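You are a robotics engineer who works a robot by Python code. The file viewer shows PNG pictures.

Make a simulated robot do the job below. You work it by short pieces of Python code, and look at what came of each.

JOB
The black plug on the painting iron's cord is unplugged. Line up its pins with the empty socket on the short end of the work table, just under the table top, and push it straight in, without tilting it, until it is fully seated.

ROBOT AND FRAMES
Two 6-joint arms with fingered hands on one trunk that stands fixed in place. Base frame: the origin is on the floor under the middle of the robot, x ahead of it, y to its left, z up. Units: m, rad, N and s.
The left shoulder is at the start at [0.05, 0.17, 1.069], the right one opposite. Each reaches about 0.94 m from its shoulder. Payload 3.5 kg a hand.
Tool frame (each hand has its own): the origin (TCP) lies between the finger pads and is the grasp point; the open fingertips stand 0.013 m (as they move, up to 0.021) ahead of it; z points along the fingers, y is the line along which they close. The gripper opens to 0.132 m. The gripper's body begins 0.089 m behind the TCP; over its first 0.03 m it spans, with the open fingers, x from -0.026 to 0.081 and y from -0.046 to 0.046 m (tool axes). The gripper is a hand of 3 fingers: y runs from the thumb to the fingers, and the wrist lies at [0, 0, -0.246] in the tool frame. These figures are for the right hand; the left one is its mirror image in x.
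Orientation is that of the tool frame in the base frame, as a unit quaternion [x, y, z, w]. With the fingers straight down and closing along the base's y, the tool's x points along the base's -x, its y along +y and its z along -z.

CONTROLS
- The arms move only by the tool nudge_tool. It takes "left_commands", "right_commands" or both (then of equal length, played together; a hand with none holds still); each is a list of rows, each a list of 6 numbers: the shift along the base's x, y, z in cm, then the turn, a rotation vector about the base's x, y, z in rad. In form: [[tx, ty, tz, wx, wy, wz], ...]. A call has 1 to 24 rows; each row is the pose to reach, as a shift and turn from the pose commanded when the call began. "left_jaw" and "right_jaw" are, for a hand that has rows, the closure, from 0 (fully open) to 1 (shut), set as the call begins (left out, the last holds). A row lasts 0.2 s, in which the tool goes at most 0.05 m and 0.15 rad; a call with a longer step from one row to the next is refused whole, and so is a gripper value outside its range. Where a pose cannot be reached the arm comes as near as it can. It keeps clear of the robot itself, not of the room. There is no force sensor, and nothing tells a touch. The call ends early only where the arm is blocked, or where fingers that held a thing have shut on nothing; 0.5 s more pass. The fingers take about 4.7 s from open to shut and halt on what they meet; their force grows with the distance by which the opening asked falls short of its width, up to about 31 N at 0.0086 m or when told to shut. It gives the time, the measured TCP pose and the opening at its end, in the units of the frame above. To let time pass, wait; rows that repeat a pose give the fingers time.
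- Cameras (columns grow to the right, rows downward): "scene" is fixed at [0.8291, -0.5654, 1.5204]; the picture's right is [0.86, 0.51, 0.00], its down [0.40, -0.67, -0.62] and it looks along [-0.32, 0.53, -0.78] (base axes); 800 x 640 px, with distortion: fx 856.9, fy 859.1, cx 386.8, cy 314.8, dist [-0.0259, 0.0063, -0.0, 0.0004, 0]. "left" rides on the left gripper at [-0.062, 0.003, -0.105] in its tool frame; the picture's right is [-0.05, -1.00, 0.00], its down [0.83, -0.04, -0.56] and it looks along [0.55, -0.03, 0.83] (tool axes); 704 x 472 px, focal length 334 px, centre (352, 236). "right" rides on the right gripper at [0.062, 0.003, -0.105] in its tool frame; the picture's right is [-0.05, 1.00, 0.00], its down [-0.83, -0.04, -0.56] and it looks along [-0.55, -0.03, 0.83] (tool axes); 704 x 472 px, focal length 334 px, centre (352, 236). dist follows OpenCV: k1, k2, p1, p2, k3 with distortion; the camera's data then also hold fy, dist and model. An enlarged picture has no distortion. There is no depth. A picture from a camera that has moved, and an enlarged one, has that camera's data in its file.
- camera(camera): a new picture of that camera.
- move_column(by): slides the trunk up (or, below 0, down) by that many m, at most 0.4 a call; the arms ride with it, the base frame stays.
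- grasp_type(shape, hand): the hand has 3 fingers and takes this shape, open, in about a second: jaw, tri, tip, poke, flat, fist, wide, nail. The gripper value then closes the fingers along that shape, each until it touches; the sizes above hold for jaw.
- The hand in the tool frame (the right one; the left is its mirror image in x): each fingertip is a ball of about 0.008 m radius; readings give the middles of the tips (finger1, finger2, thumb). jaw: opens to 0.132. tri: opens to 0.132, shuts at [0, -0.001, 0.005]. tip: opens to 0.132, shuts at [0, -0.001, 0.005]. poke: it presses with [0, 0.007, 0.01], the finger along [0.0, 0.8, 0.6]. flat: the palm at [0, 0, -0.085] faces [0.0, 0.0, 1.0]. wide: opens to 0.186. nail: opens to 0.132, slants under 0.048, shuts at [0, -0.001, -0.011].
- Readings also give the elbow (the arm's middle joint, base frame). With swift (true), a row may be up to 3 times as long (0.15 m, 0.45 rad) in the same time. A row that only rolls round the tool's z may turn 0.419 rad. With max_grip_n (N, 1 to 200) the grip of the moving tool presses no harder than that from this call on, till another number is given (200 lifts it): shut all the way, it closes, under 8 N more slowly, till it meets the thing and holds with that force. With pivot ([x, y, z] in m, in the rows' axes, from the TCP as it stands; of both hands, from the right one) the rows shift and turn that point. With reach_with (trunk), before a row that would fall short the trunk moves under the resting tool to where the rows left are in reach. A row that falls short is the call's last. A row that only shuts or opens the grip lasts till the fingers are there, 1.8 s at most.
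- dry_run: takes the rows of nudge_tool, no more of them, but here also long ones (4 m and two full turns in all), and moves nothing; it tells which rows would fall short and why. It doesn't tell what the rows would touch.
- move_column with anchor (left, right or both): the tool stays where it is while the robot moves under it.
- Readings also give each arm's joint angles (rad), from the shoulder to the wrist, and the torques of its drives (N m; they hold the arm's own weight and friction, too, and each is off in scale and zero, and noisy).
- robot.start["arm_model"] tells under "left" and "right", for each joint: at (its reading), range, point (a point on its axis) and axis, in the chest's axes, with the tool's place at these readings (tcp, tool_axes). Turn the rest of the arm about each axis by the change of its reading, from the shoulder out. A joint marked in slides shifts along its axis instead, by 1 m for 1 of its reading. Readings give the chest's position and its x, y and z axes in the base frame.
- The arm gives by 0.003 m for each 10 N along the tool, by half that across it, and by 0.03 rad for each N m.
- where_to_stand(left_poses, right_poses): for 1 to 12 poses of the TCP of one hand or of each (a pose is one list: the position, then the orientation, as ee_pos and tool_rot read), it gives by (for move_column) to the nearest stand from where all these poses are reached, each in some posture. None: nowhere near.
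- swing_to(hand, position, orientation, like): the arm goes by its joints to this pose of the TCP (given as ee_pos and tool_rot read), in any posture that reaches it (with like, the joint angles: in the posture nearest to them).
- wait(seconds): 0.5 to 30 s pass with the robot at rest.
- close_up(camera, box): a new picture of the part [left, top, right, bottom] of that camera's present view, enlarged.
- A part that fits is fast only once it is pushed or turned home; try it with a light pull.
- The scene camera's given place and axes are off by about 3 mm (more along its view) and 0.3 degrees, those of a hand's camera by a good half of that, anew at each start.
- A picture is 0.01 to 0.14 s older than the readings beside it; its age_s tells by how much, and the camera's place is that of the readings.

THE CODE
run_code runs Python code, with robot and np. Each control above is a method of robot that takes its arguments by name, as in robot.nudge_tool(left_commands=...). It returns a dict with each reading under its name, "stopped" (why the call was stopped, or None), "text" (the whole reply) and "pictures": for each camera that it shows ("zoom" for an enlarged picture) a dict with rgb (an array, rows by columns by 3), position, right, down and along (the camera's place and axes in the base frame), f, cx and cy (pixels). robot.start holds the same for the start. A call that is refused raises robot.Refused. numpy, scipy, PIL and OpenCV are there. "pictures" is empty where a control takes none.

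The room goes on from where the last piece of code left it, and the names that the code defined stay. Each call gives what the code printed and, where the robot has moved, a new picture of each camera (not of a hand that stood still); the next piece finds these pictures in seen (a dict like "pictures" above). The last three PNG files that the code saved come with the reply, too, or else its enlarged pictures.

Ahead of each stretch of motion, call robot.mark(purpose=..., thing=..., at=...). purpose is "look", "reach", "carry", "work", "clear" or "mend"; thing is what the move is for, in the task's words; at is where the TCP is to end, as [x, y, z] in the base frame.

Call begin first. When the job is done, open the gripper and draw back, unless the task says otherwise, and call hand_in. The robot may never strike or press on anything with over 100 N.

Request:
begin()

```text
The code runs in /workdir/runs/start0.
time_s: 0.0
left_ee_pos: [0.596, 0.1033, 0.9659]
left_tool_rot: [0.0, 1.0, 0.0, -0.001]
left_opening: 0.1317
left_shape: jaw
left_fingertips: [[-0.0125, 0.0739, 0.0051], [0.0113, 0.0737, 0.0055], [0.0007, -0.0751, 0.004]]
left_joint angles: [-0.122, 1.829, 0.0, 0.148, 0.0, -1.829, 1.693]
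left_joint torques: [0.04, 12.1, -0.78, 4.57, 0.05, -0.06, 0.4]
left_elbow: [0.4993, 0.1133, 1.1882]
right_ee_pos: [0.5299, -0.4508, 1.0021]
right_tool_rot: [0.0, 1.0, -0.001, 0.0]
right_opening: 0.132
right_shape: jaw
right_fingertips: [[0.012, 0.0748, 0.0051], [-0.0117, 0.0735, 0.0045], [-0.0003, -0.0746, 0.0042]]
right_joint angles: [0.531, 1.883, 0.0, 0.164, 0.0, -1.883, -2.101]
right_joint torques: [0.66, 12.64, 0.4, 7.16, 0.04, 0.09, -0.08]
right_elbow: [0.4463, -0.4026, 1.2161]
trunk travel left (down, up): [-0.554, 0.156]
chest position: [-0.0011, 0.0004, 1.0686]
chest axes: [[1.0, -0.0002, -0.0002], [0.0002, 1.0, 0.0004], [0.0002, -0.0004, 1.0]]
at 0 s; pictures: scene, right, left
```

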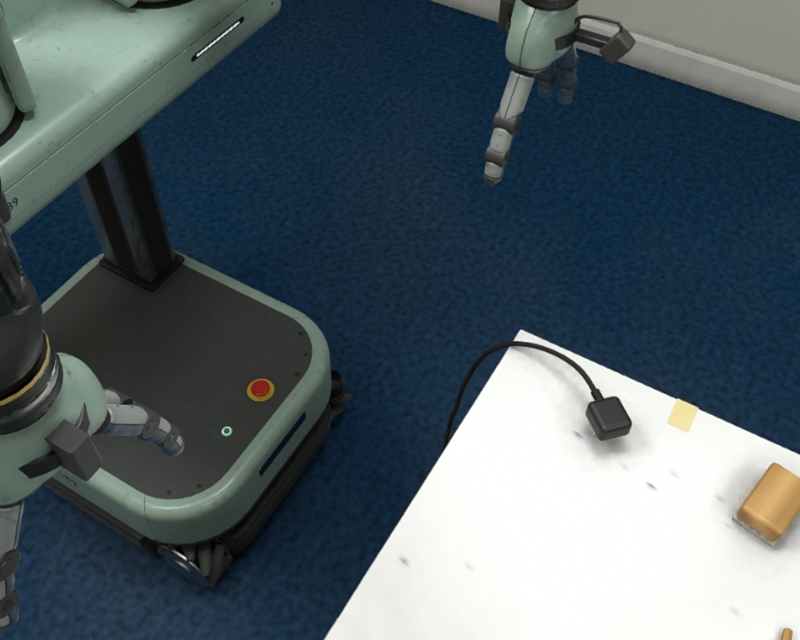

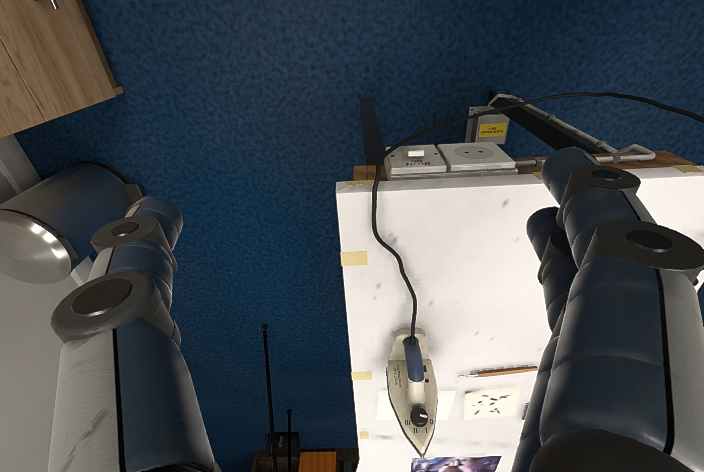

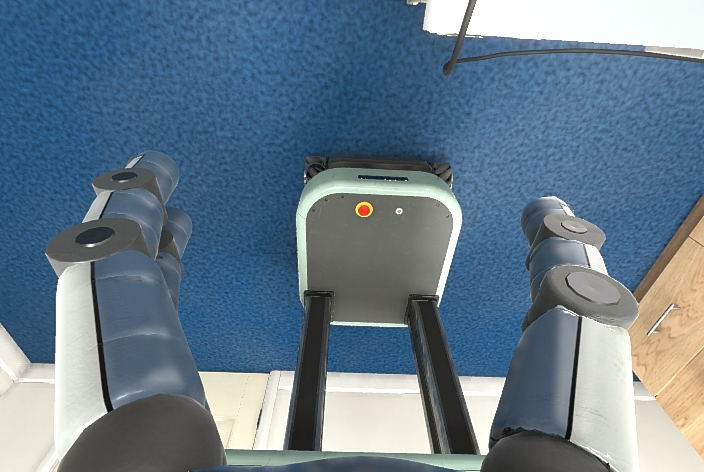

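```python
import json
print(robot.start.keys())
print(json.dumps(robot.start["arm_model"],default=str))
for k,p in robot.start["pictures"].items():
    print(k,{a:(b if a!='rgb' else b.shape) for a,b in p.items()})
from PIL import Image
def save(p,n): Image.fromarray(p['rgb']).save(n)
z1=robot.close_up(camera="scene",box=[560,370,660,450])['pictures']['zoom']; save(z1,'z1.png')
z2=robot.close_up(camera="right",box=[370,85,540,200])['pictures']['zoom']; save(z2,'z2.png')
print({a:(b if a!='rgb' else b.shape) for a,b in z1.items()})
print({a:(b if a!='rgb' else b.shape) for a,b in z2.items()})
```

```text
dict_keys(['stopped', 'text', 'time_s', 'left_ee_pos', 'left_tool_rot', 'left_opening', 'left_shape', 'left_fingertips', 'left_joint angles', 'left_joint torques', 'left_elbow', 'right_ee_pos', 'right_tool_rot', 'right_opening', 'right_shape', 'right_fingertips', 'right_joint angles', 'right_joint torques', 'right_elbow', 'trunk travel left (down, up)', 'chest position', 'chest axes', 'pictures', 'arm_model'])
{"left": {"at": [-0.12252, 1.82841, 0.00017, 0.14835, 0.0, -1.82841, 1.69297], "range": [[-1.8675, 1.8675], [0.66323, 2.40855], [0.0, 0.0], [0.0, 0.27925], [-2.86234, 2.86234], [-2.00713, 2.00713], [-3.00197, 3.00197]], "point": [[0.0499, 0.1704, -0.1294], [0.0498, 0.1704, 0.0006], [0.3377, 0.135, 0.0771], [0.4994, 0.1151, 0.12], [0.4994, 0.1151, 0.12], [0.5953, 0.1033, 0.1455], [0.5954, 0.1033, 0.0805]], "axis": [[-0.0002, 0.0004, 1.0], [-0.1222, -0.9925, 0.0004], [0.0, 0.0, 0.0], [0.9597, -0.118, 0.2549], [-0.9597, 0.118, -0.2549], [-0.1221, -0.9925, 0.0003], [-0.0002, 0.0004, 1.0]], "slides": [false, false, false, true, false, false, false], "tcp": [0.5954, 0.1033, -0.1008], "tool_axes": [[-1.0, 0.0003, -0.0002], [0.0003, 1.0, -0.0004], [0.0002, -0.0004, -1.0]]},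 "right": {"at": [0.53006, 1.88356, 0.0, 0.16354, 0.0, -1.88356, -2.10068], "range": [[-1.8675, 1.8675], [0.66323, 2.40855], [0.0, 0.0], [0.0, 0.27925], [-2.86234, 2.86234], [-2.00713, 2.00713], [-3.00197, 3.00197]], "point": [[0.0499, -0.1696, -0.1292], [0.0498, -0.1696, 0.0008], [0.2961, -0.3139, 0.0932], [0.4468, -0.4022, 0.1497], [0.4468, -0.4022, 0.1497], [0.5289, -0.4503, 0.1805], [0.5289, -0.4503, 0.1155]], "axis": [[0.0002, -0.0004, -1.0], [-0.5056, -0.8628, 0.0003], [0.0, 0.0, 0.0], [0.8209, -0.481, 0.308], [0.8209, -0.481, 0.308], [-0.5056, -0.8627, 0.0003], [0.0001, -0.0004, -1.0]], "slides": [false, false, false, true, false, false, false], "tcp": [0.5289, -0.4504, -0.0658], "tool_axes": [[-1.0, 0.0003, -0.0001], [0.0003, 1.0, -0.0004], [0.0001, -0.0004, -1.0]]}}
scene {'position': array([ 0.8291, -0.5654,  1.5204]), 'right': array([0.8592, 0.5117, 0.    ]), 'down': array([ 0.4015, -0.6742, -0.6199]), 'along': array([-0.3172,  0.5326, -0.7847]), 'f': 856.9, 'cx': 386.8, 'cy': 314.8, 'fy': 859.1, 'dist': array([-0.0259,  0.0063, -0.    ,  0.0004,  0.    ]), 'model': 'radial', 'age_s': 0.039, 'rgb': (640, 800, 3)}
right {'position': array([ 0.4665, -0.4487,  1.1057]), 'right': array([5.080e-02, 9.987e-01, 7.000e-04]), 'down': array([ 0.8307, -0.0427,  0.5551]), 'along': array([ 0.5545, -0.0276, -0.8318]), 'f': 334.5, 'cx': 352.0, 'cy': 236.0, 'age_s': 0.037, 'rgb': (472, 704, 3)}
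left {'position': array([0.6584, 0.1066, 1.0729]), 'right': array([ 5.250e-02, -9.986e-01, -4.000e-04]), 'down': array([-0.831 , -0.0438,  0.5546]), 'along': array([-0.5538, -0.0287, -0.8322]), 'f': 334.5, 'cx': 352.0, 'cy': 236.0, 'age_s': 0.038, 'rgb': (472, 704, 3)}
{'position': array([ 0.8291, -0.5654,  1.5204]), 'right': array([0.8592, 0.5117, 0.    ]), 'down': array([ 0.4015, -0.6742, -0.6199]), 'along': array([-0.3172,  0.5326, -0.7847]), 'f': 6818.0, 'cx': -1379.7, 'cy': -437.2, 'age_s': 0.039, 'rgb': (640, 800, 3)}
{'position': array([ 0.4665, -0.4487,  1.1057]), 'right': array([5.080e-02, 9.987e-01, 7.000e-04]), 'down': array([ 0.8307, -0.0427,  0.5551]), 'along': array([ 0.5545, -0.0276, -0.8318]), 'f': 1372.8, 'cx': -70.7, 'cy': 619.8, 'age_s': 0.037, 'rgb': (472, 704, 3)}
at 0 s; pictures: z1.png, z2.png
```

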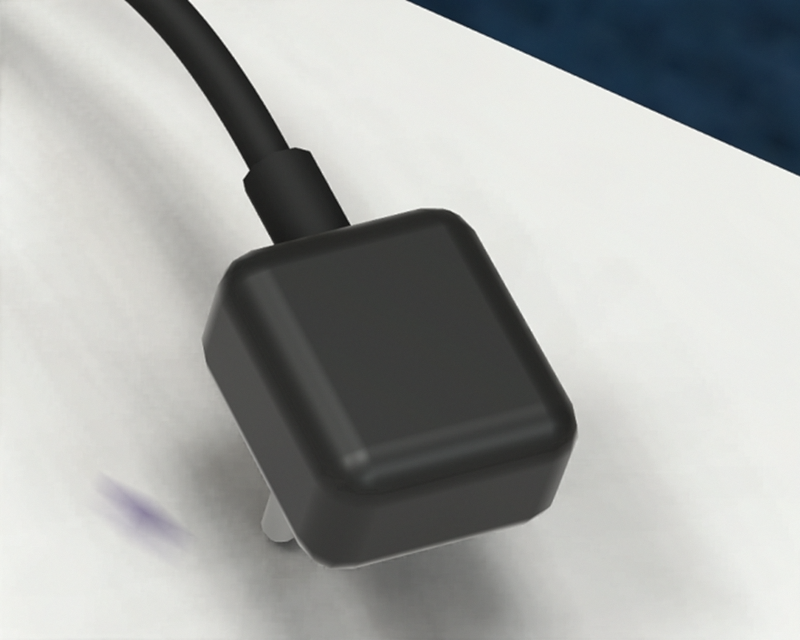

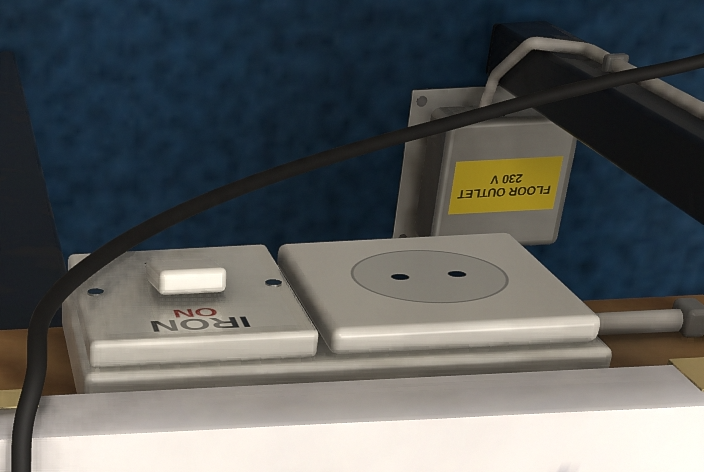

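```python
z3=robot.close_up(camera="right",box=[440,130,510,177])['pictures']['zoom']; save(z3,'z3.png')
z4=robot.close_up(camera="scene",box=[420,300,720,540])['pictures']['zoom']; save(z4,'z4.png')
z5=robot.close_up(camera="left",box=[390,0,704,210])['pictures']['zoom']; save(z5,'z5.png')
for z in (z3,z4,z5): print({a:(b if a!='rgb' else b.shape) for a,b in z.items()})
```

```text
{'position': array([ 0.4665, -0.4487,  1.1057]), 'right': array([5.080e-02, 9.987e-01, 7.000e-04]), 'down': array([ 0.8307, -0.0427,  0.5551]), 'along': array([ 0.5545, -0.0276, -0.8318]), 'f': 3359.0, 'cx': -883.2, 'cy': 1064.5, 'age_s': 0.037, 'rgb': (472, 704, 3)}
{'position': array([ 0.8291, -0.5654,  1.5204]), 'right': array([0.8592, 0.5117, 0.    ]), 'down': array([ 0.4015, -0.6742, -0.6199]), 'along': array([-0.3172,  0.5326, -0.7847]), 'f': 2272.6, 'cx': -88.1, 'cy': 40.1, 'age_s': 0.039, 'rgb': (640, 800, 3)}
{'position': array([0.6584, 0.1066, 1.0729]), 'right': array([ 5.250e-02, -9.986e-01, -4.000e-04]), 'down': array([-0.831 , -0.0438,  0.5546]), 'along': array([-0.5538, -0.0287, -0.8322]), 'f': 749.9, 'cx': -85.2, 'cy': 529.1, 'age_s': 0.038, 'rgb': (472, 704, 3)}
at 0 s; pictures: z3.png, z4.png, z5.png
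```

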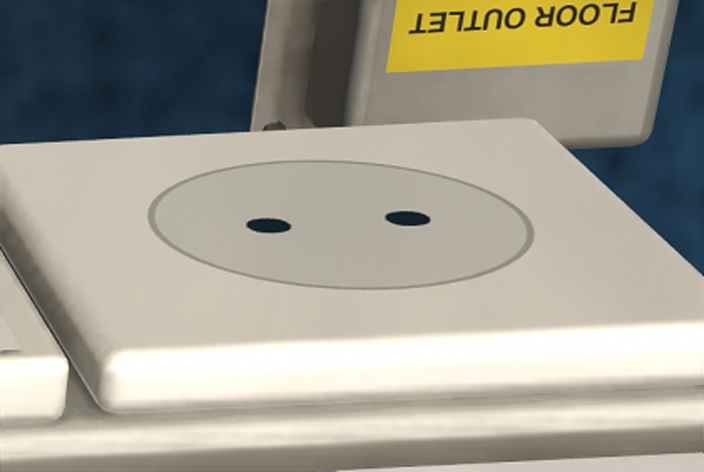

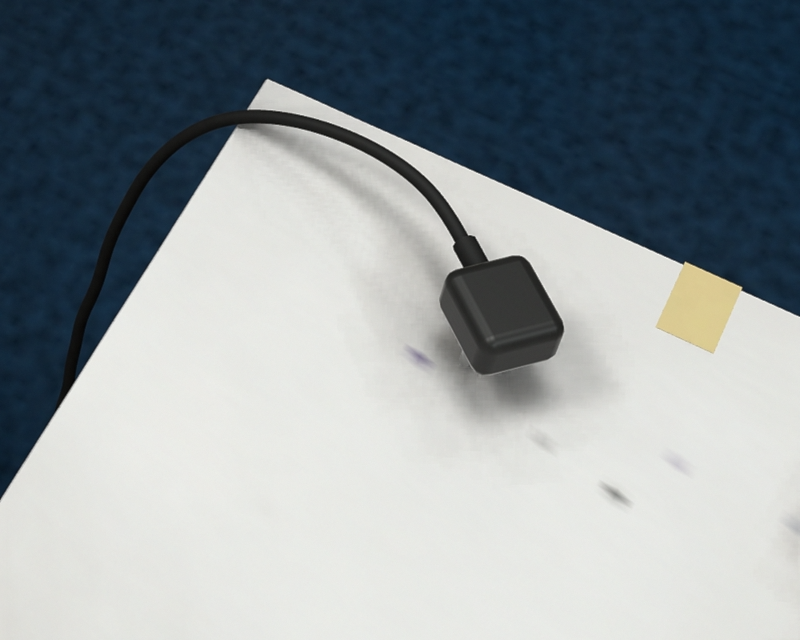

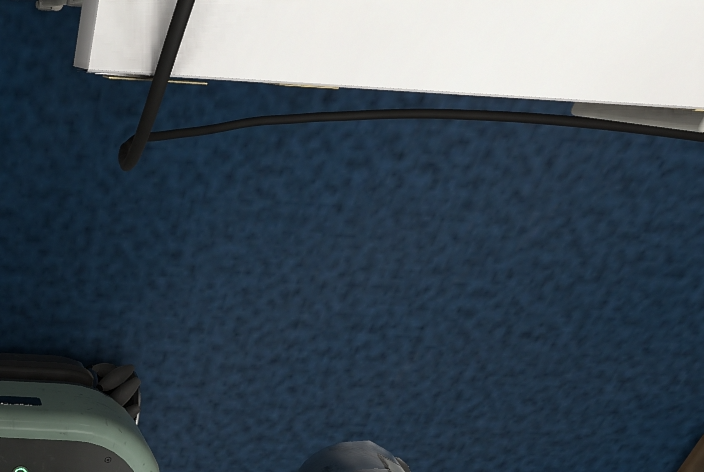

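```python
import cv2
from scipy.spatial.transform import Rotation as R
def ray(p,u,v):
    if 'dist' in p and p['dist'] is not None:
        K=np.array([[p['f'],0,p['cx']],[0,p.get('fy',p['f']),p['cy']],[0,0,1]])
        x,y=cv2.undistortPoints(np.array([[[u,v]]],float),K,np.array(p['dist']))[0,0]
    else:
        x=(u-p['cx'])/p['f']; y=(v-p['cy'])/p.get('fy',p['f'])
    d=x*np.array(p['right'])+y*np.array(p['down'])+np.array(p['along'])
    return np.array(p['position']),d/np.linalg.norm(d)
def tri(*rs):
    A=np.zeros((3,3));b=np.zeros(3)
    for o,d in rs:
        M=np.eye(3)-np.outer(d,d);A+=M;b+=M@o
    P=np.linalg.solve(A,b)
    return P,[float(np.linalg.norm(np.cross(P-o,d))) for o,d in rs]
def onp(p,u,v,val,ax=2):
    o,d=ray(p,u,v); return o+d*(val-o[ax])/d[ax]
def proj(p,P):
    q=np.array(P)-p['position']
    x=q@p['right']/(q@p['along']);y=q@p['down']/(q@p['along'])
    if 'dist' in p and p['dist'] is not None:
        k1,k2,p1,p2,k3=p['dist'];r2=x*x+y*y;s=1+k1*r2+k2*r2*r2
        x,y=x*s+2*p1*x*y+p2*(r2+2*x*x),y*s+p1*(r2+2*y*y)+2*p2*x*y
    return np.array([p['cx']+p['f']*x,p['cy']+p.get('fy',p['f'])*y])
np.set_printoptions(precision=4,suppress=True)
S0=robot.start['pictures']
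print(tri(ray(z4,268,79),ray(z5,87,68)))
print(tri(ray(z4,268,79),ray(z5,75,67)))
for zt in (0.72,0.74,0.76):
    print(zt,'corner',onp(z4,268,79,zt),'edge',onp(z4,0,500,zt),onp(S0['scene'],326,639,zt),'long',onp(z4,799,316,zt))
    print('   left edge',onp(z5,87,68,zt),onp(z5,700,107,zt))
    print('   right cam',onp(S0['right'],337,191,zt),onp(z2,0,440,zt),onp(z2,700,405,zt),onp(S0['right'],358,470,zt))
```

```text
(array([0.651 , 0.0379, 0.722 ]), [0.0017914141445125023, 0.0017914141445125656])
(array([0.6504, 0.0417, 0.7171]), [0.0012591606114976713, 0.0012591606114977015])
0.72 corner [0.6523 0.0397 0.72  ] edge [ 0.6509 -0.1996  0.72  ] [ 0.6514 -0.3764  0.72  ] long [0.8914 0.04   0.72  ]
   left edge [0.6491 0.0371 0.72  ] [ 0.6488 -0.217   0.72  ]
   right cam [ 0.6539 -0.4771  0.72  ] [ 0.6577 -0.4362  0.72  ] [ 0.6568 -0.222   0.72  ] [ 1.455  -0.4831  0.72  ]
0.74 corner [0.6567 0.0246 0.74  ] edge [ 0.6553 -0.2087  0.74  ] [ 0.6558 -0.3811  0.74  ] long [0.8898 0.0249 0.74  ]
   left edge [0.6497 0.041  0.74  ] [ 0.6494 -0.1986  0.74  ]
   right cam [ 0.6442 -0.4756  0.74  ] [ 0.6478 -0.4368  0.74  ] [ 0.6469 -0.2337  0.74  ] [ 1.4037 -0.4813  0.74  ]
0.76 corner [0.6611 0.0094 0.76  ] edge [ 0.6598 -0.2178  0.76  ] [ 0.6603 -0.3858  0.76  ] long [0.8883 0.0098 0.76  ]
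   left edge [0.6502 0.045  0.76  ] [ 0.6499 -0.1803  0.76  ]
   right cam [ 0.6345 -0.4741  0.76  ] [ 0.6379 -0.4375  0.76  ] [ 0.6371 -0.2455  0.76  ] [ 1.3525 -0.4795  0.76  ]
at 0 s; pictures: none, as the robot has not moved
```

```python
for xs in (0.64,0.645,0.65,0.655,0.66,0.67):
    a=onp(z3,268.5,225,xs,0);b=onp(z3,407.5,218,xs,0)
    print(xs,a,b,np.linalg.norm(a-b))
    print('   circle',onp(z3,149,216,xs,0),onp(z3,534,233,xs,0),onp(z3,310,160,xs,0),onp(z3,375,289,xs,0))
    print('   plate',onp(z2,278,246,xs,0),onp(z2,510,233,xs,0),onp(z2,598,316,xs,0),onp(z2,333,329,xs,0))
print('slab bottom',onp(z2,350,380,0.655,0),onp(z2,350,422,0.655,0))
for zt in (0.75,0.76,0.77):
    print(zt,[onp(z1,u,v,zt) for u,v in [(235,258),(460,205),(580,430),(345,495)]])
print('pin',onp(z1,278,535,0.724))
```

```text
0.64 [ 0.64   -0.2937  0.6436] [ 0.64   -0.2741  0.6435] 0.019546949296103393
   circle [ 0.64   -0.309   0.6377] [ 0.64   -0.2593  0.6517] [ 0.64   -0.2803  0.6178] [ 0.64   -0.2867  0.6695]
   plate [ 0.64   -0.3278  0.606 ] [ 0.64   -0.2422  0.6044] [ 0.64   -0.2432  0.687 ] [ 0.64   -0.3274  0.6872]
0.645 [ 0.645  -0.2892  0.6303] [ 0.645  -0.2691  0.6302] 0.020110261955933427
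   circle [ 0.645  -0.305   0.6242] [ 0.645  -0.2538  0.6386] [ 0.645  -0.2754  0.6037] [ 0.645  -0.2821  0.657 ]
   plate [ 0.645  -0.3243  0.5916] [ 0.645  -0.2363  0.59  ] [ 0.645  -0.2373  0.6749] [ 0.645  -0.3239  0.6751]
0.65 [ 0.65   -0.2847  0.617 ] [ 0.65   -0.2641  0.6169] 0.020673574615763465
   circle [ 0.65   -0.301   0.6107] [ 0.65   -0.2483  0.6256] [ 0.65   -0.2706  0.5897] [ 0.65   -0.2774  0.6444]
   plate [ 0.65   -0.3209  0.5772] [ 0.65   -0.2303  0.5755] [ 0.65   -0.2314  0.6628] [ 0.65   -0.3204  0.663 ]
0.655 [ 0.655  -0.2803  0.6036] [ 0.655  -0.259   0.6036] 0.02123688727559361
   circle [ 0.655  -0.2969  0.5972] [ 0.655  -0.2429  0.6125] [ 0.655  -0.2657  0.5756] [ 0.655  -0.2727  0.6318]
   plate [ 0.655  -0.3174  0.5628] [ 0.655  -0.2244  0.5611] [ 0.655  -0.2254  0.6508] [ 0.655  -0.3169  0.651 ]
0.66 [ 0.66   -0.2758  0.5903] [ 0.66   -0.254   0.5903] 0.021800199935423648
   circle [ 0.66   -0.2929  0.5837] [ 0.66   -0.2374  0.5994] [ 0.66   -0.2609  0.5616] [ 0.66   -0.2681  0.6192]
   plate [ 0.66   -0.3139  0.5484] [ 0.66   -0.2184  0.5466] [ 0.66   -0.2195  0.6387] [ 0.66   -0.3134  0.6389]
0.67 [ 0.67   -0.2669  0.5637] [ 0.67   -0.244   0.5636] 0.02292682525508378
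   circle [ 0.67   -0.2848  0.5568] [ 0.67   -0.2265  0.5732] [ 0.67   -0.2511  0.5334] [ 0.67   -0.2587  0.5941]
   plate [ 0.67   -0.3069  0.5196] [ 0.67   -0.2065  0.5177] [ 0.67   -0.2077  0.6146] [ 0.67   -0.3064  0.6148]
slab bottom [ 0.655  -0.3219  0.6938] [ 0.655  -0.3296  0.7242]
0.75 [array([ 0.763 , -0.0338,  0.75  ]), array([ 0.7857, -0.0106,  0.75  ]), array([ 0.812 , -0.0355,  0.75  ]), array([ 0.7893, -0.0605,  0.75  ])]
0.76 [array([ 0.7638, -0.0407,  0.76  ]), array([ 0.7862, -0.0178,  0.76  ]), array([ 0.8122, -0.0424,  0.76  ]), array([ 0.7898, -0.067 ,  0.76  ])]
0.77 [array([ 0.7647, -0.0476,  0.77  ]), array([ 0.7868, -0.025 ,  0.77  ]), array([ 0.8124, -0.0493,  0.77  ]), array([ 0.7903, -0.0736,  0.77  ])]
pin [ 0.7825 -0.0538  0.724 ]
at 0 s; pictures: none, as the robot has not moved
```

```python
Z=np.array([0,0,1.])
def graspR(yaw_v,th):
    v=np.array([np.cos(yaw_v),np.sin(yaw_v),0]); u=np.cross(Z,v)
    tz=-np.sin(th)*u-np.cos(th)*Z
    return R.from_matrix(np.c_[np.cross(v,tz),v,tz])
def insR(th):
    tz=np.array([np.cos(th),0,np.sin(th)]);v=np.array([0,1.,0])
    return R.from_matrix(np.c_[np.cross(v,tz),v,tz])
for thd in (14,16,18,19,20,21,22,24):
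    th=np.radians(thd)
    Rg=graspR(np.radians(46),th); pg=np.array([0.7885,-0.045,0.756])-0.005*Rg.as_matrix()[:,2]
    Ri=insR(th)
    r=robot.where_to_stand(left_poses=[list(pg)+list(Rg.as_quat())])
    r2=robot.where_to_stand(left_poses=[list(pg)+list(Rg.as_quat()),[0.63,-0.289,0.655]+list(Ri.as_quat()),[0.56,-0.289,0.655]+list(Ri.as_quat())])
    print(thd,r['text'],'|',r2['text'])
z6=robot.close_up(camera="scene",box=[545,362,678,468])['pictures']['zoom']
im=z6['rgb'].astype(float)/255
Image.fromarray((np.clip(im*2.2,0,1)**0.8*255).astype(np.uint8)).crop((200,120,600,520)).resize((1000,1000),Image.BICUBIC).save('z6.png')
```

```text
14 by: None | by: None
16 by: None | by: None
18 by: None | by: None
19 by: None | by: None
20 by: None | by: None
21 by: None | by: None
22 by: None | by: None
24 by: None | by: None
at 0 s; pictures: scene, z6.png
```

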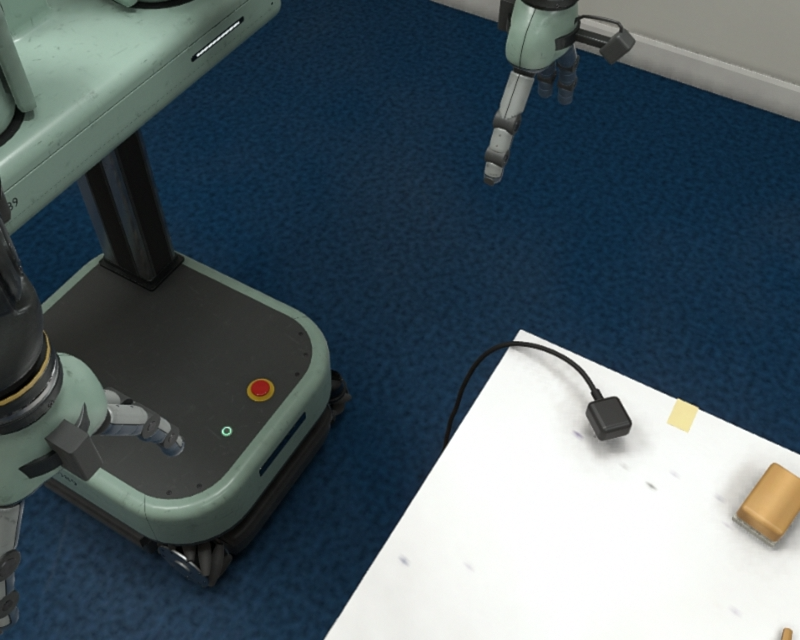

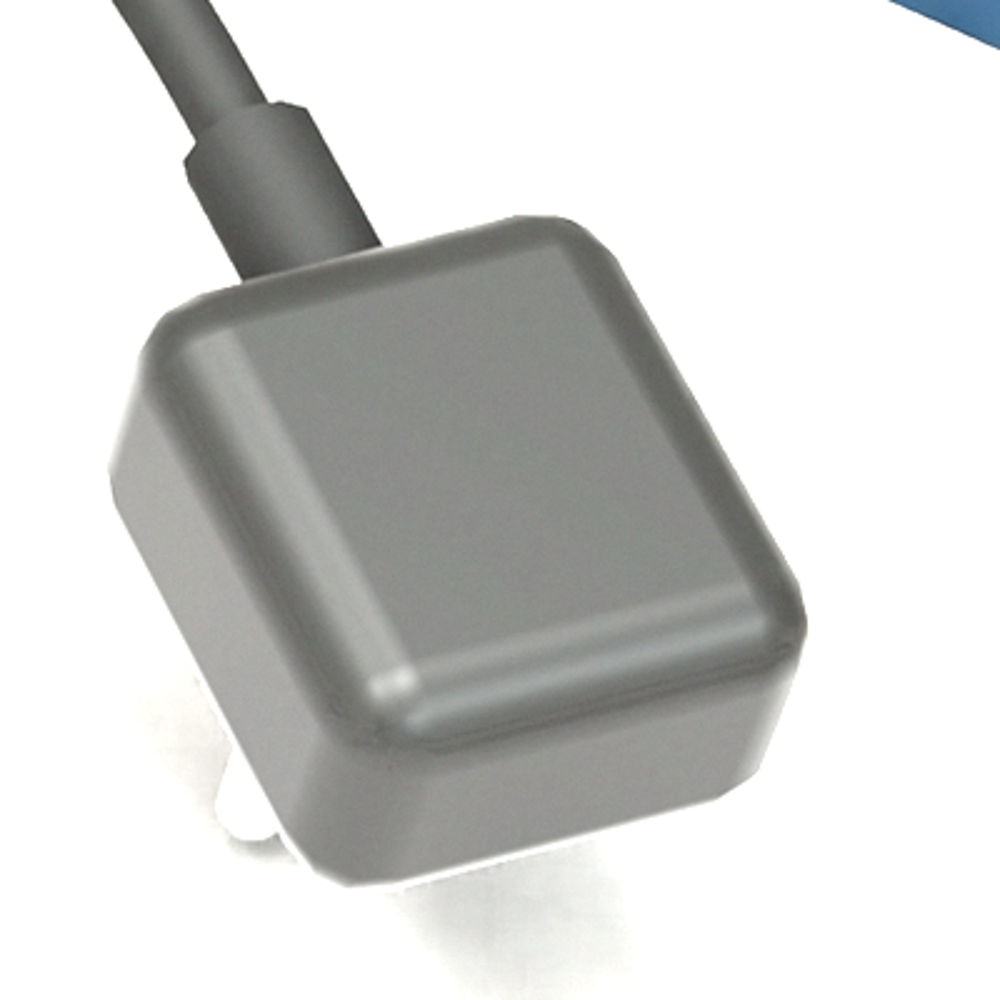

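```python
p0=np.array(robot.start['left_ee_pos']);R0=R.from_quat(robot.start['left_tool_rot'])
def row(p,Rt,pc,Rc): return list((np.array(p)-pc)*100)+list((Rt*Rc.inv()).as_rotvec())
for thd in (16,18,20,22,24,26,28,30,35,40):
    th=np.radians(thd)
    Rg=graspR(np.radians(46),th); pg=np.array([0.7885,-0.045,0.756])-0.005*Rg.as_matrix()[:,2]
    Ri=insR(th)
    r=robot.where_to_stand(left_poses=[list(pg)+list(Rg.as_quat())])
    r2=robot.where_to_stand(left_poses=[[0.63,-0.289,0.655]+list(Ri.as_quat()),[0.56,-0.289,0.655]+list(Ri.as_quat())])
    w=pg-0.246*Rg.as_matrix()[:,2]
    print(thd,r['text'],'|',r2['text'],w,np.linalg.norm(w-[0.049,0.171,1.069]))
    print('   ',robot.dry_run(left_commands=[row(pg,Rg,p0,R0)])['text'])
```

```text
16 by: None | by: -0.4 [0.7387 0.0031 0.9973] 0.7134977331074928
    left hand would fall short: row 1 (row 1: joint 3 at its end (1 is at the shoulder); short by 0.023 m and 0.052 rad; no clear posture reaches the last pose from here; it does with the tool turned by [0.0, -0.506, 0.105] rad about the base axes; with reach_with the robot looks for a place from which the rows are in reach)
left fingertips at the last pose, as now bent (base frame): [[0.848, 0.0, 0.761], [0.831, 0.016, 0.754], [0.736, -0.099, 0.759]]
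18 by: None | by: -0.4 [0.7327 0.0089 0.9947] 0.7065794798219234
    left hand would fall short: row 1 (row 1: joint 3 at its end (1 is at the shoulder); short by 0.011 m and 0.017 rad; no clear posture reaches the last pose from here; it does with the tool turned by [0.0, -0.506, 0.122] rad about the base axes; with reach_with the robot looks for a place from which the rows are in reach)
left fingertips at the last pose, as now bent (base frame): [[0.848, 0.0, 0.762], [0.831, 0.016, 0.754], [0.736, -0.099, 0.759]]
20 by: None | by: -0.5 [0.7267 0.0146 0.9919] 0.6998150241017659
    every row is in reach
left fingertips at the last pose, as now bent (base frame): [[0.848, 0.0, 0.762], [0.831, 0.016, 0.754], [0.736, -0.099, 0.759]]
22 by: None | by: -0.5 [0.7209 0.0203 0.9887] 0.6932172284609918
    every row is in reach
left fingertips at the last pose, as now bent (base frame): [[0.848, 0.0, 0.762], [0.832, 0.016, 0.753], [0.736, -0.099, 0.759]]
24 by: None | by: -0.5 [0.7151 0.0259 0.9853] 0.6867990482538485
    every row is in reach
left fingertips at the last pose, as now bent (base frame): [[0.847, 0.0, 0.763], [0.832, 0.015, 0.753], [0.736, -0.099, 0.759]]
26 by: None | by: -0.5 [0.7094 0.0314 0.9816] 0.6805734931848479
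    every row is in reach
left fingertips at the last pose, as now bent (base frame): [[0.847, 0.0, 0.763], [0.832, 0.015, 0.753], [0.736, -0.099, 0.759]]
28 by: None | by: -0.5 [0.7037 0.0369 0.9776] 0.6745535842480684
    every row is in reach
left fingertips at the last pose, as now bent (base frame): [[0.847, 0.0, 0.763], [0.832, 0.015, 0.752], [0.736, -0.099, 0.759]]
30 by: -0.1 | by: -0.5 [0.6982 0.0422 0.9734] 0.6687523060313157
    every row is in reach
left fingertips at the last pose, as now bent (base frame): [[0.847, 0.001, 0.764], [0.832, 0.015, 0.752], [0.736, -0.099, 0.759]]
35 by: -0.1 | by: -0.5 [0.6849 0.055  0.9616] 0.6552898759158727
    every row is in reach
left fingertips at the last pose, as now bent (base frame): [[0.846, 0.001, 0.765], [0.832, 0.015, 0.751], [0.735, -0.099, 0.759]]
40 by: -0.1 | by: -0.5 [0.6724 0.0671 0.9483] 0.64347032728329
    every row is in reach
left fingertips at the last pose, as now bent (base frame): [[0.846, 0.001, 0.765], [0.833, 0.014, 0.75], [0.735, -0.099, 0.758]]
at 0 s; pictures: scene
```

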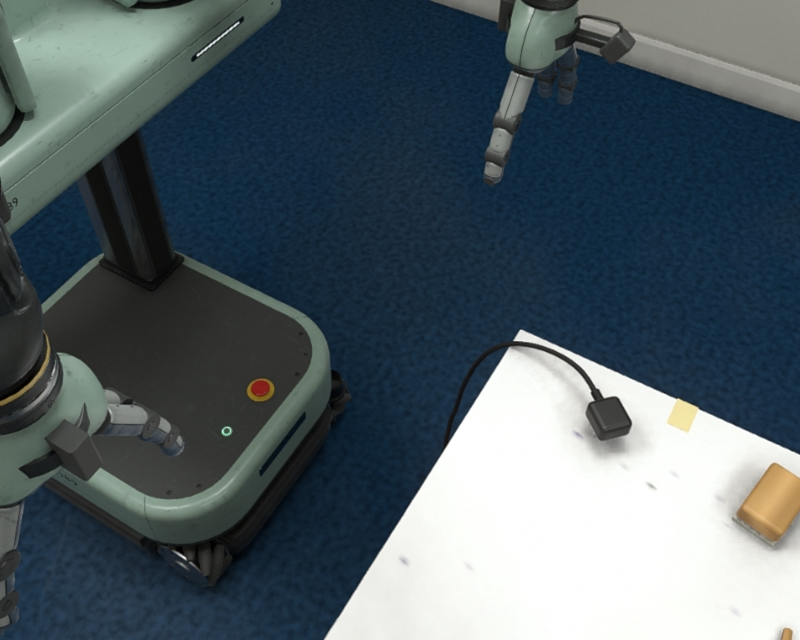

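```python
th=np.radians(20);Ri=insR(th)
for dz in (0,0.1,0.15,0.2,0.25,0.3,0.35,0.4,0.45,0.5):
    print(dz,robot.dry_run(left_commands=[row([0.57,-0.289,0.655+dz],Ri,p0,R0),row([0.63,-0.289,0.655+dz],Ri,p0,R0)])['text'].split('\n')[0])
pr0=np.array(robot.start['right_ee_pos']);Rr0=R.from_quat(robot.start['right_tool_rot'])
for dz in (0,0.1,0.15,0.2,0.25,0.3,0.35,0.4,0.45,0.5):
    print('R',dz,robot.dry_run(right_commands=[row([0.57,-0.289,0.655+dz],Ri,pr0,Rr0),row([0.63,-0.289,0.655+dz],Ri,pr0,Rr0)])['text'].split('\n')[0])
```

```text
0 left hand would fall short: row 1, 2 (row 1: joint 6 at its end (1 is at the shoulder); short by 0.23 m and 0.873 rad; the last pose is in reach with the trunk moved by -0.3 m; with reach_with the robot looks for a place from which the rows are in reach)
0.1 left hand would fall short: row 1, 2 (row 1: joint 6 at its end (1 is at the shoulder); short by 0.189 m and 0.803 rad; the last pose is in reach with the trunk moved by -0.2 m; with reach_with the robot looks for a place from which the rows are in reach)
0.15 left hand would fall short: row 1, 2 (row 1: joint 6 at its end (1 is at the shoulder); short by 0.171 m and 0.768 rad; the last pose is in reach with the trunk moved by -0.15 m; with reach_with the robot looks for a place from which the rows are in reach)
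0.2 left hand would fall short: row 1, 2 (row 1: joint 6 at its end (1 is at the shoulder); short by 0.156 m and 0.733 rad; the last pose is in reach with the trunk moved by -0.1 m; with reach_with the robot looks for a place from which the rows are in reach)
0.25 left hand would fall short: row 1, 2 (row 1: joint 6 at its end (1 is at the shoulder); short by 0.141 m and 0.681 rad; the last pose is in reach with the trunk moved by -0.05 m; with reach_with the robot looks for a place from which the rows are in reach)
0.3 left hand would fall short: row 1, 2 (row 1: joint 6 at its end (1 is at the shoulder); short by 0.129 m and 0.628 rad; another posture of the arm reaches the last pose; with reach_with the robot looks for a place from which the rows are in reach)
0.35 left hand would fall short: row 1, 2 (row 1: joint 6 at its end (1 is at the shoulder); short by 0.116 m and 0.559 rad; another posture of the arm reaches the last pose; with reach_with the robot looks for a place from which the rows are in reach)
0.4 left hand would fall short: row 1, 2 (row 1: joint 6 at its end (1 is at the shoulder); short by 0.103 m and 0.489 rad; another posture of the arm reaches the last pose; with reach_with the robot looks for a place from which the rows are in reach)
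0.45 left hand would fall short: row 1, 2 (row 1: joint 6 at its end (1 is at the shoulder); short by 0.09 m and 0.419 rad; another posture of the arm reaches the last pose; with reach_with the robot looks for a place from which the rows are in reach)
0.5 left hand would fall short: row 1, 2 (row 1: joint 6 at its end (1 is at the shoulder); short by 0.075 m and 0.349 rad; another posture of the arm reaches the last pose; with reach_with the robot looks for a place from which the rows are in reach)
R 0 right hand would fall short: row 1, 2 (row 1: joint 3 at its end (1 is at the shoulder); short by 0.267 m and 1.326 rad; the last pose is in reach with the trunk moved by -0.25 m; with reach_with the robot looks for a place from which the rows are in reach)
R 0.1 right hand would fall short: row 1, 2 (row 1: joint 3 at its end (1 is at the shoulder); short by 0.205 m and 1.326 rad; the last pose is in reach with the trunk moved by -0.15 m; with reach_with the robot looks for a place from which the rows are in reach)
R 0.15 right hand would fall short: row 1, 2 (row 1: joint 3 at its end (1 is at the shoulder); short by 0.176 m and 1.309 rad; the last pose is in reach with the trunk moved by -0.1 m; with reach_with the robot looks for a place from which the rows are in reach)
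R 0.2 right hand would fall short: row 1, 2 (row 1: joint 3 at its end (1 is at the shoulder); short by 0.15 m and 1.292 rad; the last pose is in reach with the trunk moved by -0.05 m; with reach_with the robot looks for a place from which the rows are in reach)
R 0.25 right hand would fall short: row 1, 2 (row 1: joint 3 at its end (1 is at the shoulder); short by 0.129 m and 1.274 rad; another posture of the arm reaches the last pose; with reach_with the robot looks for a place from which the rows are in reach)
R 0.3 right hand would fall short: row 1, 2 (row 1: joint 3 at its end (1 is at the shoulder); short by 0.114 m and 1.257 rad; the last pose is in reach with the trunk moved by 0.05 m; with reach_with the robot looks for a place from which the rows are in reach)
R 0.35 right hand would fall short: row 1, 2 (row 1: joint 3 at its end (1 is at the shoulder); short by 0.108 m and 1.239 rad; the last pose is in reach with the trunk moved by 0.1 m; with reach_with the robot looks for a place from which the rows are in reach)
R 0.4 right hand would fall short: row 1, 2 (row 1: joint 3 at its end (1 is at the shoulder); short by 0.11 m and 1.222 rad; the last pose is in reach with the trunk moved by 0.15 m; with reach_with the robot looks for a place from which the rows are in reach)
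R 0.45 right hand would fall short: row 1, 2 (row 1: joint 3 at its end (1 is at the shoulder); short by 0.121 m and 1.187 rad; the last pose is in reach with the trunk moved by -0.3 m; with reach_with the robot looks for a place from which the rows are in reach)
R 0.5 right hand would fall short: row 1, 2 (row 1: joint 3 at its end (1 is at the shoulder); short by 0.133 m and 1.134 rad; the last pose is in reach with the trunk moved by -0.25 m; with reach_with the robot looks for a place from which the rows are in reach)
at 0 s; pictures: scene
```

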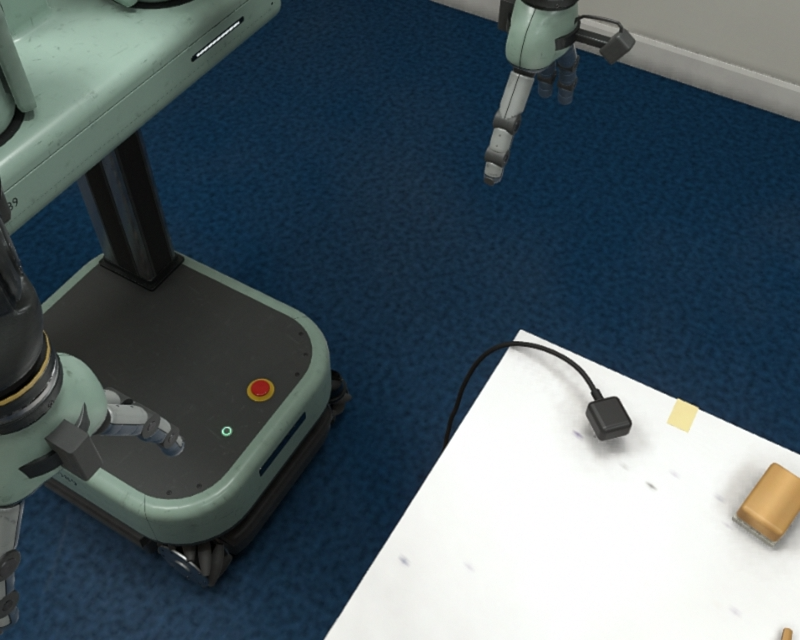

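```python
AM=robot.start['arm_model']
def fk(side,q,chest):
    m=AM[side];T=np.eye(4)
    for i in range(7):
        a=np.array(m['axis'][i]);d=q[i]-m['at'][i]
        if np.linalg.norm(a)<0.5: continue
        a=a/np.linalg.norm(a);M=np.eye(4)
        if m['slides'][i]: M[:3,3]=a*d
        else:
            Rm=R.from_rotvec(a*d).as_matrix();p=np.array(m['point'][i]);M[:3,:3]=Rm;M[:3,3]=p-Rm@p
        T=T@M
    return T[:3,:3]@m['tcp']+T[:3,3]+chest, R.from_matrix(T[:3,:3]@np.array(m['tool_axes']).T)
from scipy.optimize import least_squares
idx=[0,1,3,4,5,6]
def ik(side,p,Rt,chest,q0):
    def f(x):
        q=np.zeros(7);q[idx]=x
        pp,RR=fk(side,q,chest)
        return np.r_[pp-p,0.3*(RR*Rt.inv()).as_rotvec()]
    s=least_squares(f,np.array(q0)[idx]);q=np.zeros(7);q[idx]=s.x
    return q
wrap=lambda a:(a+np.pi)%(2*np.pi)-np.pi
def both(side,p,Rt,dz):
    ch=np.array([0,0,1.0686+dz])
    q=ik(side,np.array(p),Rt,ch,AM[side]['at']);q[4:]=wrap(q[4:])
    q2=q.copy();q2[4]=wrap(q[4]+np.pi);q2[5]=-q[5];q2[6]=wrap(q[6]+np.pi)
    return sorted([q,q2],key=lambda a:a[5])
flip=R.from_rotvec([0,0,np.pi]);rollx=R.from_rotvec([np.pi,0,0])
for side,thd in (('left',20),('right',30)):
    th=np.radians(thd)
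    Rg=graspR(np.radians(46),th); pg=np.array([0.7885,-0.045,0.756])-0.005*Rg.as_matrix()[:,2]
    for fl in (0,1):
        F=flip if fl else R.identity()
        print(side,'flip',fl)
        print('  grasp',both(side,pg,Rg*F,-0.08))
        for dz in (-0.15,-0.3,-0.4,-0.5):
            print('  cord down',dz,both(side,[0.62,-0.289,0.655],insR(th)*F,dz))
        for dz in (-0.1,-0.2,-0.3):
            print('  cord up',dz,both(side,[0.62,-0.289,0.655],rollx*insR(th)*F,dz))
```

```text
left flip 0
  grasp [array([-0.2263,  1.5748,  0.    ,  0.2744,  0.1849, -1.2776,  1.0021]), array([-0.2263,  1.5748,  0.    ,  0.2744, -2.9566,  1.2776, -2.1395])]
  cord down -0.15 [array([-0.9357,  1.0225,  0.    ,  0.2489, -2.2268, -1.2684, -2.3742]), array([-0.9357,  1.0225,  0.    ,  0.2489,  0.9148,  1.2684,  0.7674])]
  cord down -0.3 [array([-0.9355,  1.236 ,  0.    ,  0.1843, -2.1606, -1.1435, -2.5596]), array([-0.9355,  1.236 ,  0.    ,  0.1843,  0.981 ,  1.1435,  0.582 ])]
  cord down -0.4 [array([-0.9355,  1.3998,  0.    ,  0.1592, -2.0896, -1.0571, -2.7158]), array([-0.9355,  1.3998,  0.    ,  0.1592,  1.052 ,  1.0571,  0.4258])]
  cord down -0.5 [array([-0.9355,  1.5733,  0.    ,  0.1508, -1.9938, -0.9781, -2.8975]), array([-0.9355,  1.5733,  0.    ,  0.1508,  1.1478,  0.9781,  0.2441])]
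  cord up -0.1 [array([-0.9353,  1.1874,  0.    ,  0.1953, -1.428 , -0.8696,  0.215 ]), array([-0.9353,  1.1874,  0.    ,  0.1953,  1.7135,  0.8696, -2.9266])]
  cord up -0.2 [array([-0.9353,  1.3465,  0.    ,  0.1653, -1.3005, -0.9024,  0.0138]), array([-0.9353,  1.3465,  0.    ,  0.1653,  1.8411,  0.9024, -3.1278])]
  cord up -0.3 [array([-0.9353,  1.5179,  0.    ,  0.1515, -1.1793, -0.9583, -0.1885]), array([-0.9353,  1.5179,  0.    ,  0.1515,  1.9623,  0.9583,  2.9531])]
left flip 1
  grasp [array([-0.2261,  1.5748,  0.    ,  0.2744,  0.185 , -1.2776, -2.1397]), array([-0.2261,  1.5748,  0.    ,  0.2744, -2.9566,  1.2776,  1.0019])]
  cord down -0.15 [array([-0.9353,  1.0224,  0.    ,  0.2486, -2.2273, -1.2684,  0.7677]), array([-0.9353,  1.0224,  0.    ,  0.2486,  0.9143,  1.2684, -2.3739])]
  cord down -0.3 [array([-0.9355,  1.2358,  0.    ,  0.1844, -2.1605, -1.1434,  0.5821]), array([-0.9355,  1.2358,  0.    ,  0.1844,  0.9811,  1.1434, -2.5595])]
  cord down -0.4 [array([-0.9355,  1.3996,  0.    ,  0.1593, -2.0895, -1.057 ,  0.4259]), array([-0.9355,  1.3996,  0.    ,  0.1593,  1.0521,  1.057 , -2.7157])]
  cord down -0.5 [array([-0.9356,  1.5732,  0.    ,  0.1508, -1.9937, -0.978 ,  0.2441]), array([-0.9356,  1.5732,  0.    ,  0.1508,  1.1479,  0.978 , -2.8975])]
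  cord up -0.1 [array([-0.9354,  1.1876,  0.    ,  0.1954, -1.4279, -0.8697, -2.9268]), array([-0.9354,  1.1876,  0.    ,  0.1954,  1.7137,  0.8697,  0.2148])]
  cord up -0.2 [array([-0.9354,  1.3466,  0.    ,  0.1654, -1.3004, -0.9025, -3.1279]), array([-0.9354,  1.3466,  0.    ,  0.1654,  1.8412,  0.9025,  0.0137])]
  cord up -0.3 [array([-0.9355,  1.518 ,  0.    ,  0.1516, -1.1792, -0.9585,  2.953 ]), array([-0.9355,  1.518 ,  0.    ,  0.1516,  1.9624,  0.9585, -0.1886])]
right flip 0
  grasp [array([-0.316 ,  1.5478,  0.    ,  0.2622, -0.4739, -1.3141, -0.4192]), array([-0.316 ,  1.5478,  0.    ,  0.2622,  2.6677,  1.3141,  2.7224])]
  cord down -0.15 [array([ 0.3224,  0.7706,  0.    ,  0.1201,  2.8571, -1.3556,  1.799 ]), array([ 0.3224,  0.7706,  0.    ,  0.1201, -0.2845,  1.3556, -1.3426])]
  cord down -0.3 [array([ 0.3226,  1.0076,  0.    ,  0.0249,  2.8332, -1.1288,  1.8721]), array([ 0.3226,  1.0076,  0.    ,  0.0249, -0.3084,  1.1288, -1.2695])]
  cord down -0.4 [array([ 0.3227,  1.2203,  0.    , -0.0194,  2.7915, -0.9275,  1.9524]), array([ 0.3227,  1.2203,  0.    , -0.0194, -0.3501,  0.9275, -1.1892])]
  cord down -0.5 [array([ 0.3227,  1.4712,  0.    , -0.0419,  2.699 , -0.6956,  2.0857]), array([ 0.3227,  1.4712,  0.    , -0.0419, -0.4426,  0.6956, -1.0559])]
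  cord up -0.1 [array([ 0.3228,  1.1004,  0.    ,  0.0021,  1.3092, -0.2886,  0.1069]), array([ 0.3228,  1.1004,  0.    ,  0.0021, -1.8323,  0.2886, -3.0347])]
  cord up -0.2 [array([ 0.3229,  1.3327,  0.    , -0.0328,  0.7548, -0.413 ,  0.6941]), array([ 0.3229,  1.3327,  0.    , -0.0328, -2.3868,  0.413 , -2.4475])]
  cord up -0.3 [array([ 0.323 ,  1.5939,  0.    , -0.0437,  0.4875, -0.6277,  0.9999]), array([ 0.323 ,  1.5939,  0.    , -0.0437, -2.6541,  0.6277, -2.1417])]
right flip 1
  grasp [array([-0.316 ,  1.5478,  0.    ,  0.2621, -0.4739, -1.3141,  2.7224]), array([-0.316 ,  1.5478,  0.    ,  0.2621,  2.6677,  1.3141, -0.4192])]
  cord down -0.15 [array([ 0.3224,  0.7705,  0.    ,  0.1202,  2.8571, -1.3556, -1.3426]), array([ 0.3224,  0.7705,  0.    ,  0.1202, -0.2845,  1.3556,  1.799 ])]
  cord down -0.3 [array([ 0.3226,  1.0075,  0.    ,  0.025 ,  2.8332, -1.1289, -1.2695]), array([ 0.3226,  1.0075,  0.    ,  0.025 , -0.3084,  1.1289,  1.8721])]
  cord down -0.4 [array([ 0.3227,  1.2202,  0.    , -0.0194,  2.7915, -0.9276, -1.1892]), array([ 0.3227,  1.2202,  0.    , -0.0194, -0.3501,  0.9276,  1.9524])]
  cord down -0.5 [array([ 0.3228,  1.4711,  0.    , -0.0419,  2.6989, -0.6957, -1.0558]), array([ 0.3228,  1.4711,  0.    , -0.0419, -0.4427,  0.6957,  2.0858])]
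  cord up -0.1 [array([ 0.3226,  1.1005,  0.    ,  0.002 ,  1.309 , -0.2885, -3.0344]), array([ 0.3226,  1.1005,  0.    ,  0.002 , -1.8326,  0.2885,  0.1072])]
  cord up -0.2 [array([ 0.3227,  1.3328,  0.    , -0.0329,  0.7545, -0.413 , -2.4471]), array([ 0.3227,  1.3328,  0.    , -0.0329, -2.3871,  0.413 ,  0.6945])]
  cord up -0.3 [array([ 0.3228,  1.594 ,  0.    , -0.0437,  0.4872, -0.6277, -2.1414]), array([ 0.3228,  1.594 ,  0.    , -0.0437, -2.6544,  0.6277,  1.0002])]
at 0 s; pictures: none, as the robot has not moved
```

```python
def dens(pts,n=20):
    pts=np.array(pts,float);return np.vstack([np.linspace(pts[i],pts[i+1],n,endpoint=False) for i in range(len(pts)-1)]+[pts[-1:]])
cr=[(378,180),(385,152),(400,140),(440,122),(480,110),(530,100),(590,94),(650,101),(703,119)]
cl=[(471,0),(456,55),(447,70),(458,60),(500,55),(570,51),(650,55),(703,61)]
cs=[(596,392),(575,363),(545,348),(515,344),(490,350),(468,375),(455,410),(445,445)]
for nm,cc in (('right',cr),('scene',cs)):
    for a in cc:
        res=[tri(ray(S0[nm],*a),ray(S0['left'],*b))+(b,) for b in dens(cl)]
        P,e,b=min(res,key=lambda r:r[1][0]);print(nm,a,P,round(e[0],4),b)
def wrist_path(pa,Ra,pb,Rb,chest,qa0,qb0,posf,sf,n):
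    qa=ik('left',pa,Ra,chest,qa0);qb=ik('left',pb,Rb,chest,qb0);out=[];q=qa.copy()
    for k in range(1,n+1):
        t=k/n;s=sf(t);P=posf(t);q=q.copy();q[4:]=qa[4:]+(qb[4:]-qa[4:])*s
        def f(x):
            qq=q.copy();qq[[0,1,3]]=x;return fk('left',qq,chest)[0]-P
        q[[0,1,3]]=least_squares(f,q[[0,1,3]]).x
        out.append((P,fk('left',q,chest)[1],q))
    return out
th=np.radians(20);Rg=graspR(np.radians(46),th);Ri=insR(th);ch=np.array([0,0,1.0686])
for dz in (0.15,0.18,0.2,0.22,0.25,0.28,0.3):
    pa=np.array([0.775,-0.04,0.9]);pb=np.array([0.57,-0.289,0.655+dz])
    W=wrist_path(pa,Rg,pb,Ri,ch,[-0.2,1.57,0,0.27,0.18,-1.28,1.0],[-0.93,1.2,0,0.18,0.98,1.14,0.58],lambda t:pa+(pb-pa)*t,lambda t:t,20)
    rows=[row(pa,Rg,p0,R0)]+[row(P,RR,p0,R0) for P,RR,q in W]+[row(pb+[0.06,0,0],Ri,p0,R0)]
    print(dz,W[-1][2],min(w[2][3] for w in W),robot.dry_run(left_commands=rows)['text'].split('\n')[0])
```

```text
right (378, 180) [ 0.6655 -0.3979  0.5707] 0.0439 [703.  61.]
right (385, 152) [ 0.6464 -0.3953  0.5519] 0.0204 [703.  61.]
right (400, 140) [ 0.6361 -0.3764  0.5628] 0.0076 [703.  61.]
right (440, 122) [ 0.63   -0.3057  0.5206] 0.0003 [634.   54.2]
right (480, 110) [ 0.6253 -0.2229  0.472 ] 0.0002 [559.5  51.6]
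right (530, 100) [ 0.6347 -0.0896  0.3773] 0.0003 [461.25  35.75]
right (590, 94) [ 0.6023 -0.0487  0.497 ] 0.0 [451.05  63.25]
right (650, 101) [ 0.5996 -0.0192  0.5889] 0.0037 [447.  70.]
right (703, 119) [ 0.6078 -0.0004  0.6605] 0.0037 [447.  70.]
scene (596, 392) [0.7171 0.0065 0.7073] 0.0437 [471.   0.]
scene (575, 363) [0.7001 0.0133 0.7334] 0.0278 [471.   0.]
scene (545, 348) [0.6817 0.0126 0.7402] 0.0096 [471.   0.]
scene (515, 344) [0.6574 0.0092 0.7306] 0.0003 [465.  22.]
scene (490, 350) [0.6303 0.0044 0.7057] 0.0004 [456.  55.]
scene (468, 375) [ 0.611  -0.0046  0.6504] 0.0 [447.45  69.25]
scene (455, 410) [ 0.6408 -0.1062  0.7344] 0.0001 [590.  52.]
scene (445, 445) [ 0.6073 -0.0441  0.5356] 0.0 [455.25  62.5 ]
0.15 [-1.0099  0.9998  0.      0.225   0.9595  1.3325  0.7477] 0.07296494097165189 left hand would fall short: row 17, 18, 19, 20, 21, 22 (row 17: the arm would meet the robot's body; short by 0.019 m and 0.087 rad; the last pose is in reach with the trunk moved by -0.15 m; with reach_with the robot looks for a place from which the rows are in reach)
0.18 [-1.0099  1.0399  0.      0.2093  0.9679  1.3096  0.7137] 0.06794542393332709 left hand would fall short: row 17, 18, 19, 20, 21, 22 (row 17: the arm would meet the robot's body; short by 0.008 m and 0.035 rad; the last pose is in reach with the trunk moved by -0.1 m; with reach_with the robot looks for a place from which the rows are in reach)
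0.2 [-1.0099  1.0678  0.      0.1994  0.9742  1.2939  0.6899] 0.06480006958071327 left hand would fall short: row 18, 19, 20, 21, 22 (row 18: the arm would meet the robot's body; short by 0.017 m and 0.087 rad; the last pose is in reach with the trunk moved by -0.1 m; with reach_with the robot looks for a place from which the rows are in reach)
0.22 [-1.0099  1.0965  0.      0.19    0.9812  1.2778  0.665 ] 0.06181882559191316 left hand would fall short: row 18, 19, 20, 21, 22 (row 18: the arm would meet the robot's body; short by 0.007 m and 0.035 rad; the last pose is in reach with the trunk moved by -0.05 m; with reach_with the robot looks for a place from which the rows are in reach)
0.25 [-1.0099  1.1412  0.      0.1769  0.993   1.2532  0.6259] 0.05766063626784871 left hand would fall short: row 19, 20, 21, 22 (row 19: the arm would meet the robot's body; short by 0.007 m and 0.035 rad; the last pose is in reach with the trunk moved by -0.05 m; with reach_with the robot looks for a place from which the rows are in reach)
0.28 [-1.0099  1.1879  0.      0.1651  1.0064  1.2279  0.5844] 0.05365775298451743 left hand would fall short: row 21 (row 21: the arm would meet the robot's body; short by 0.016 m and 0.087 rad; another posture of the arm reaches the last pose; with reach_with the robot looks for a place from which the rows are in reach)
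0.3 [-1.0099  1.22    0.      0.1579  1.0164  1.2109  0.5554] 0.05095958197101169 every row is in reach
at 0 s; pictures: scene
```

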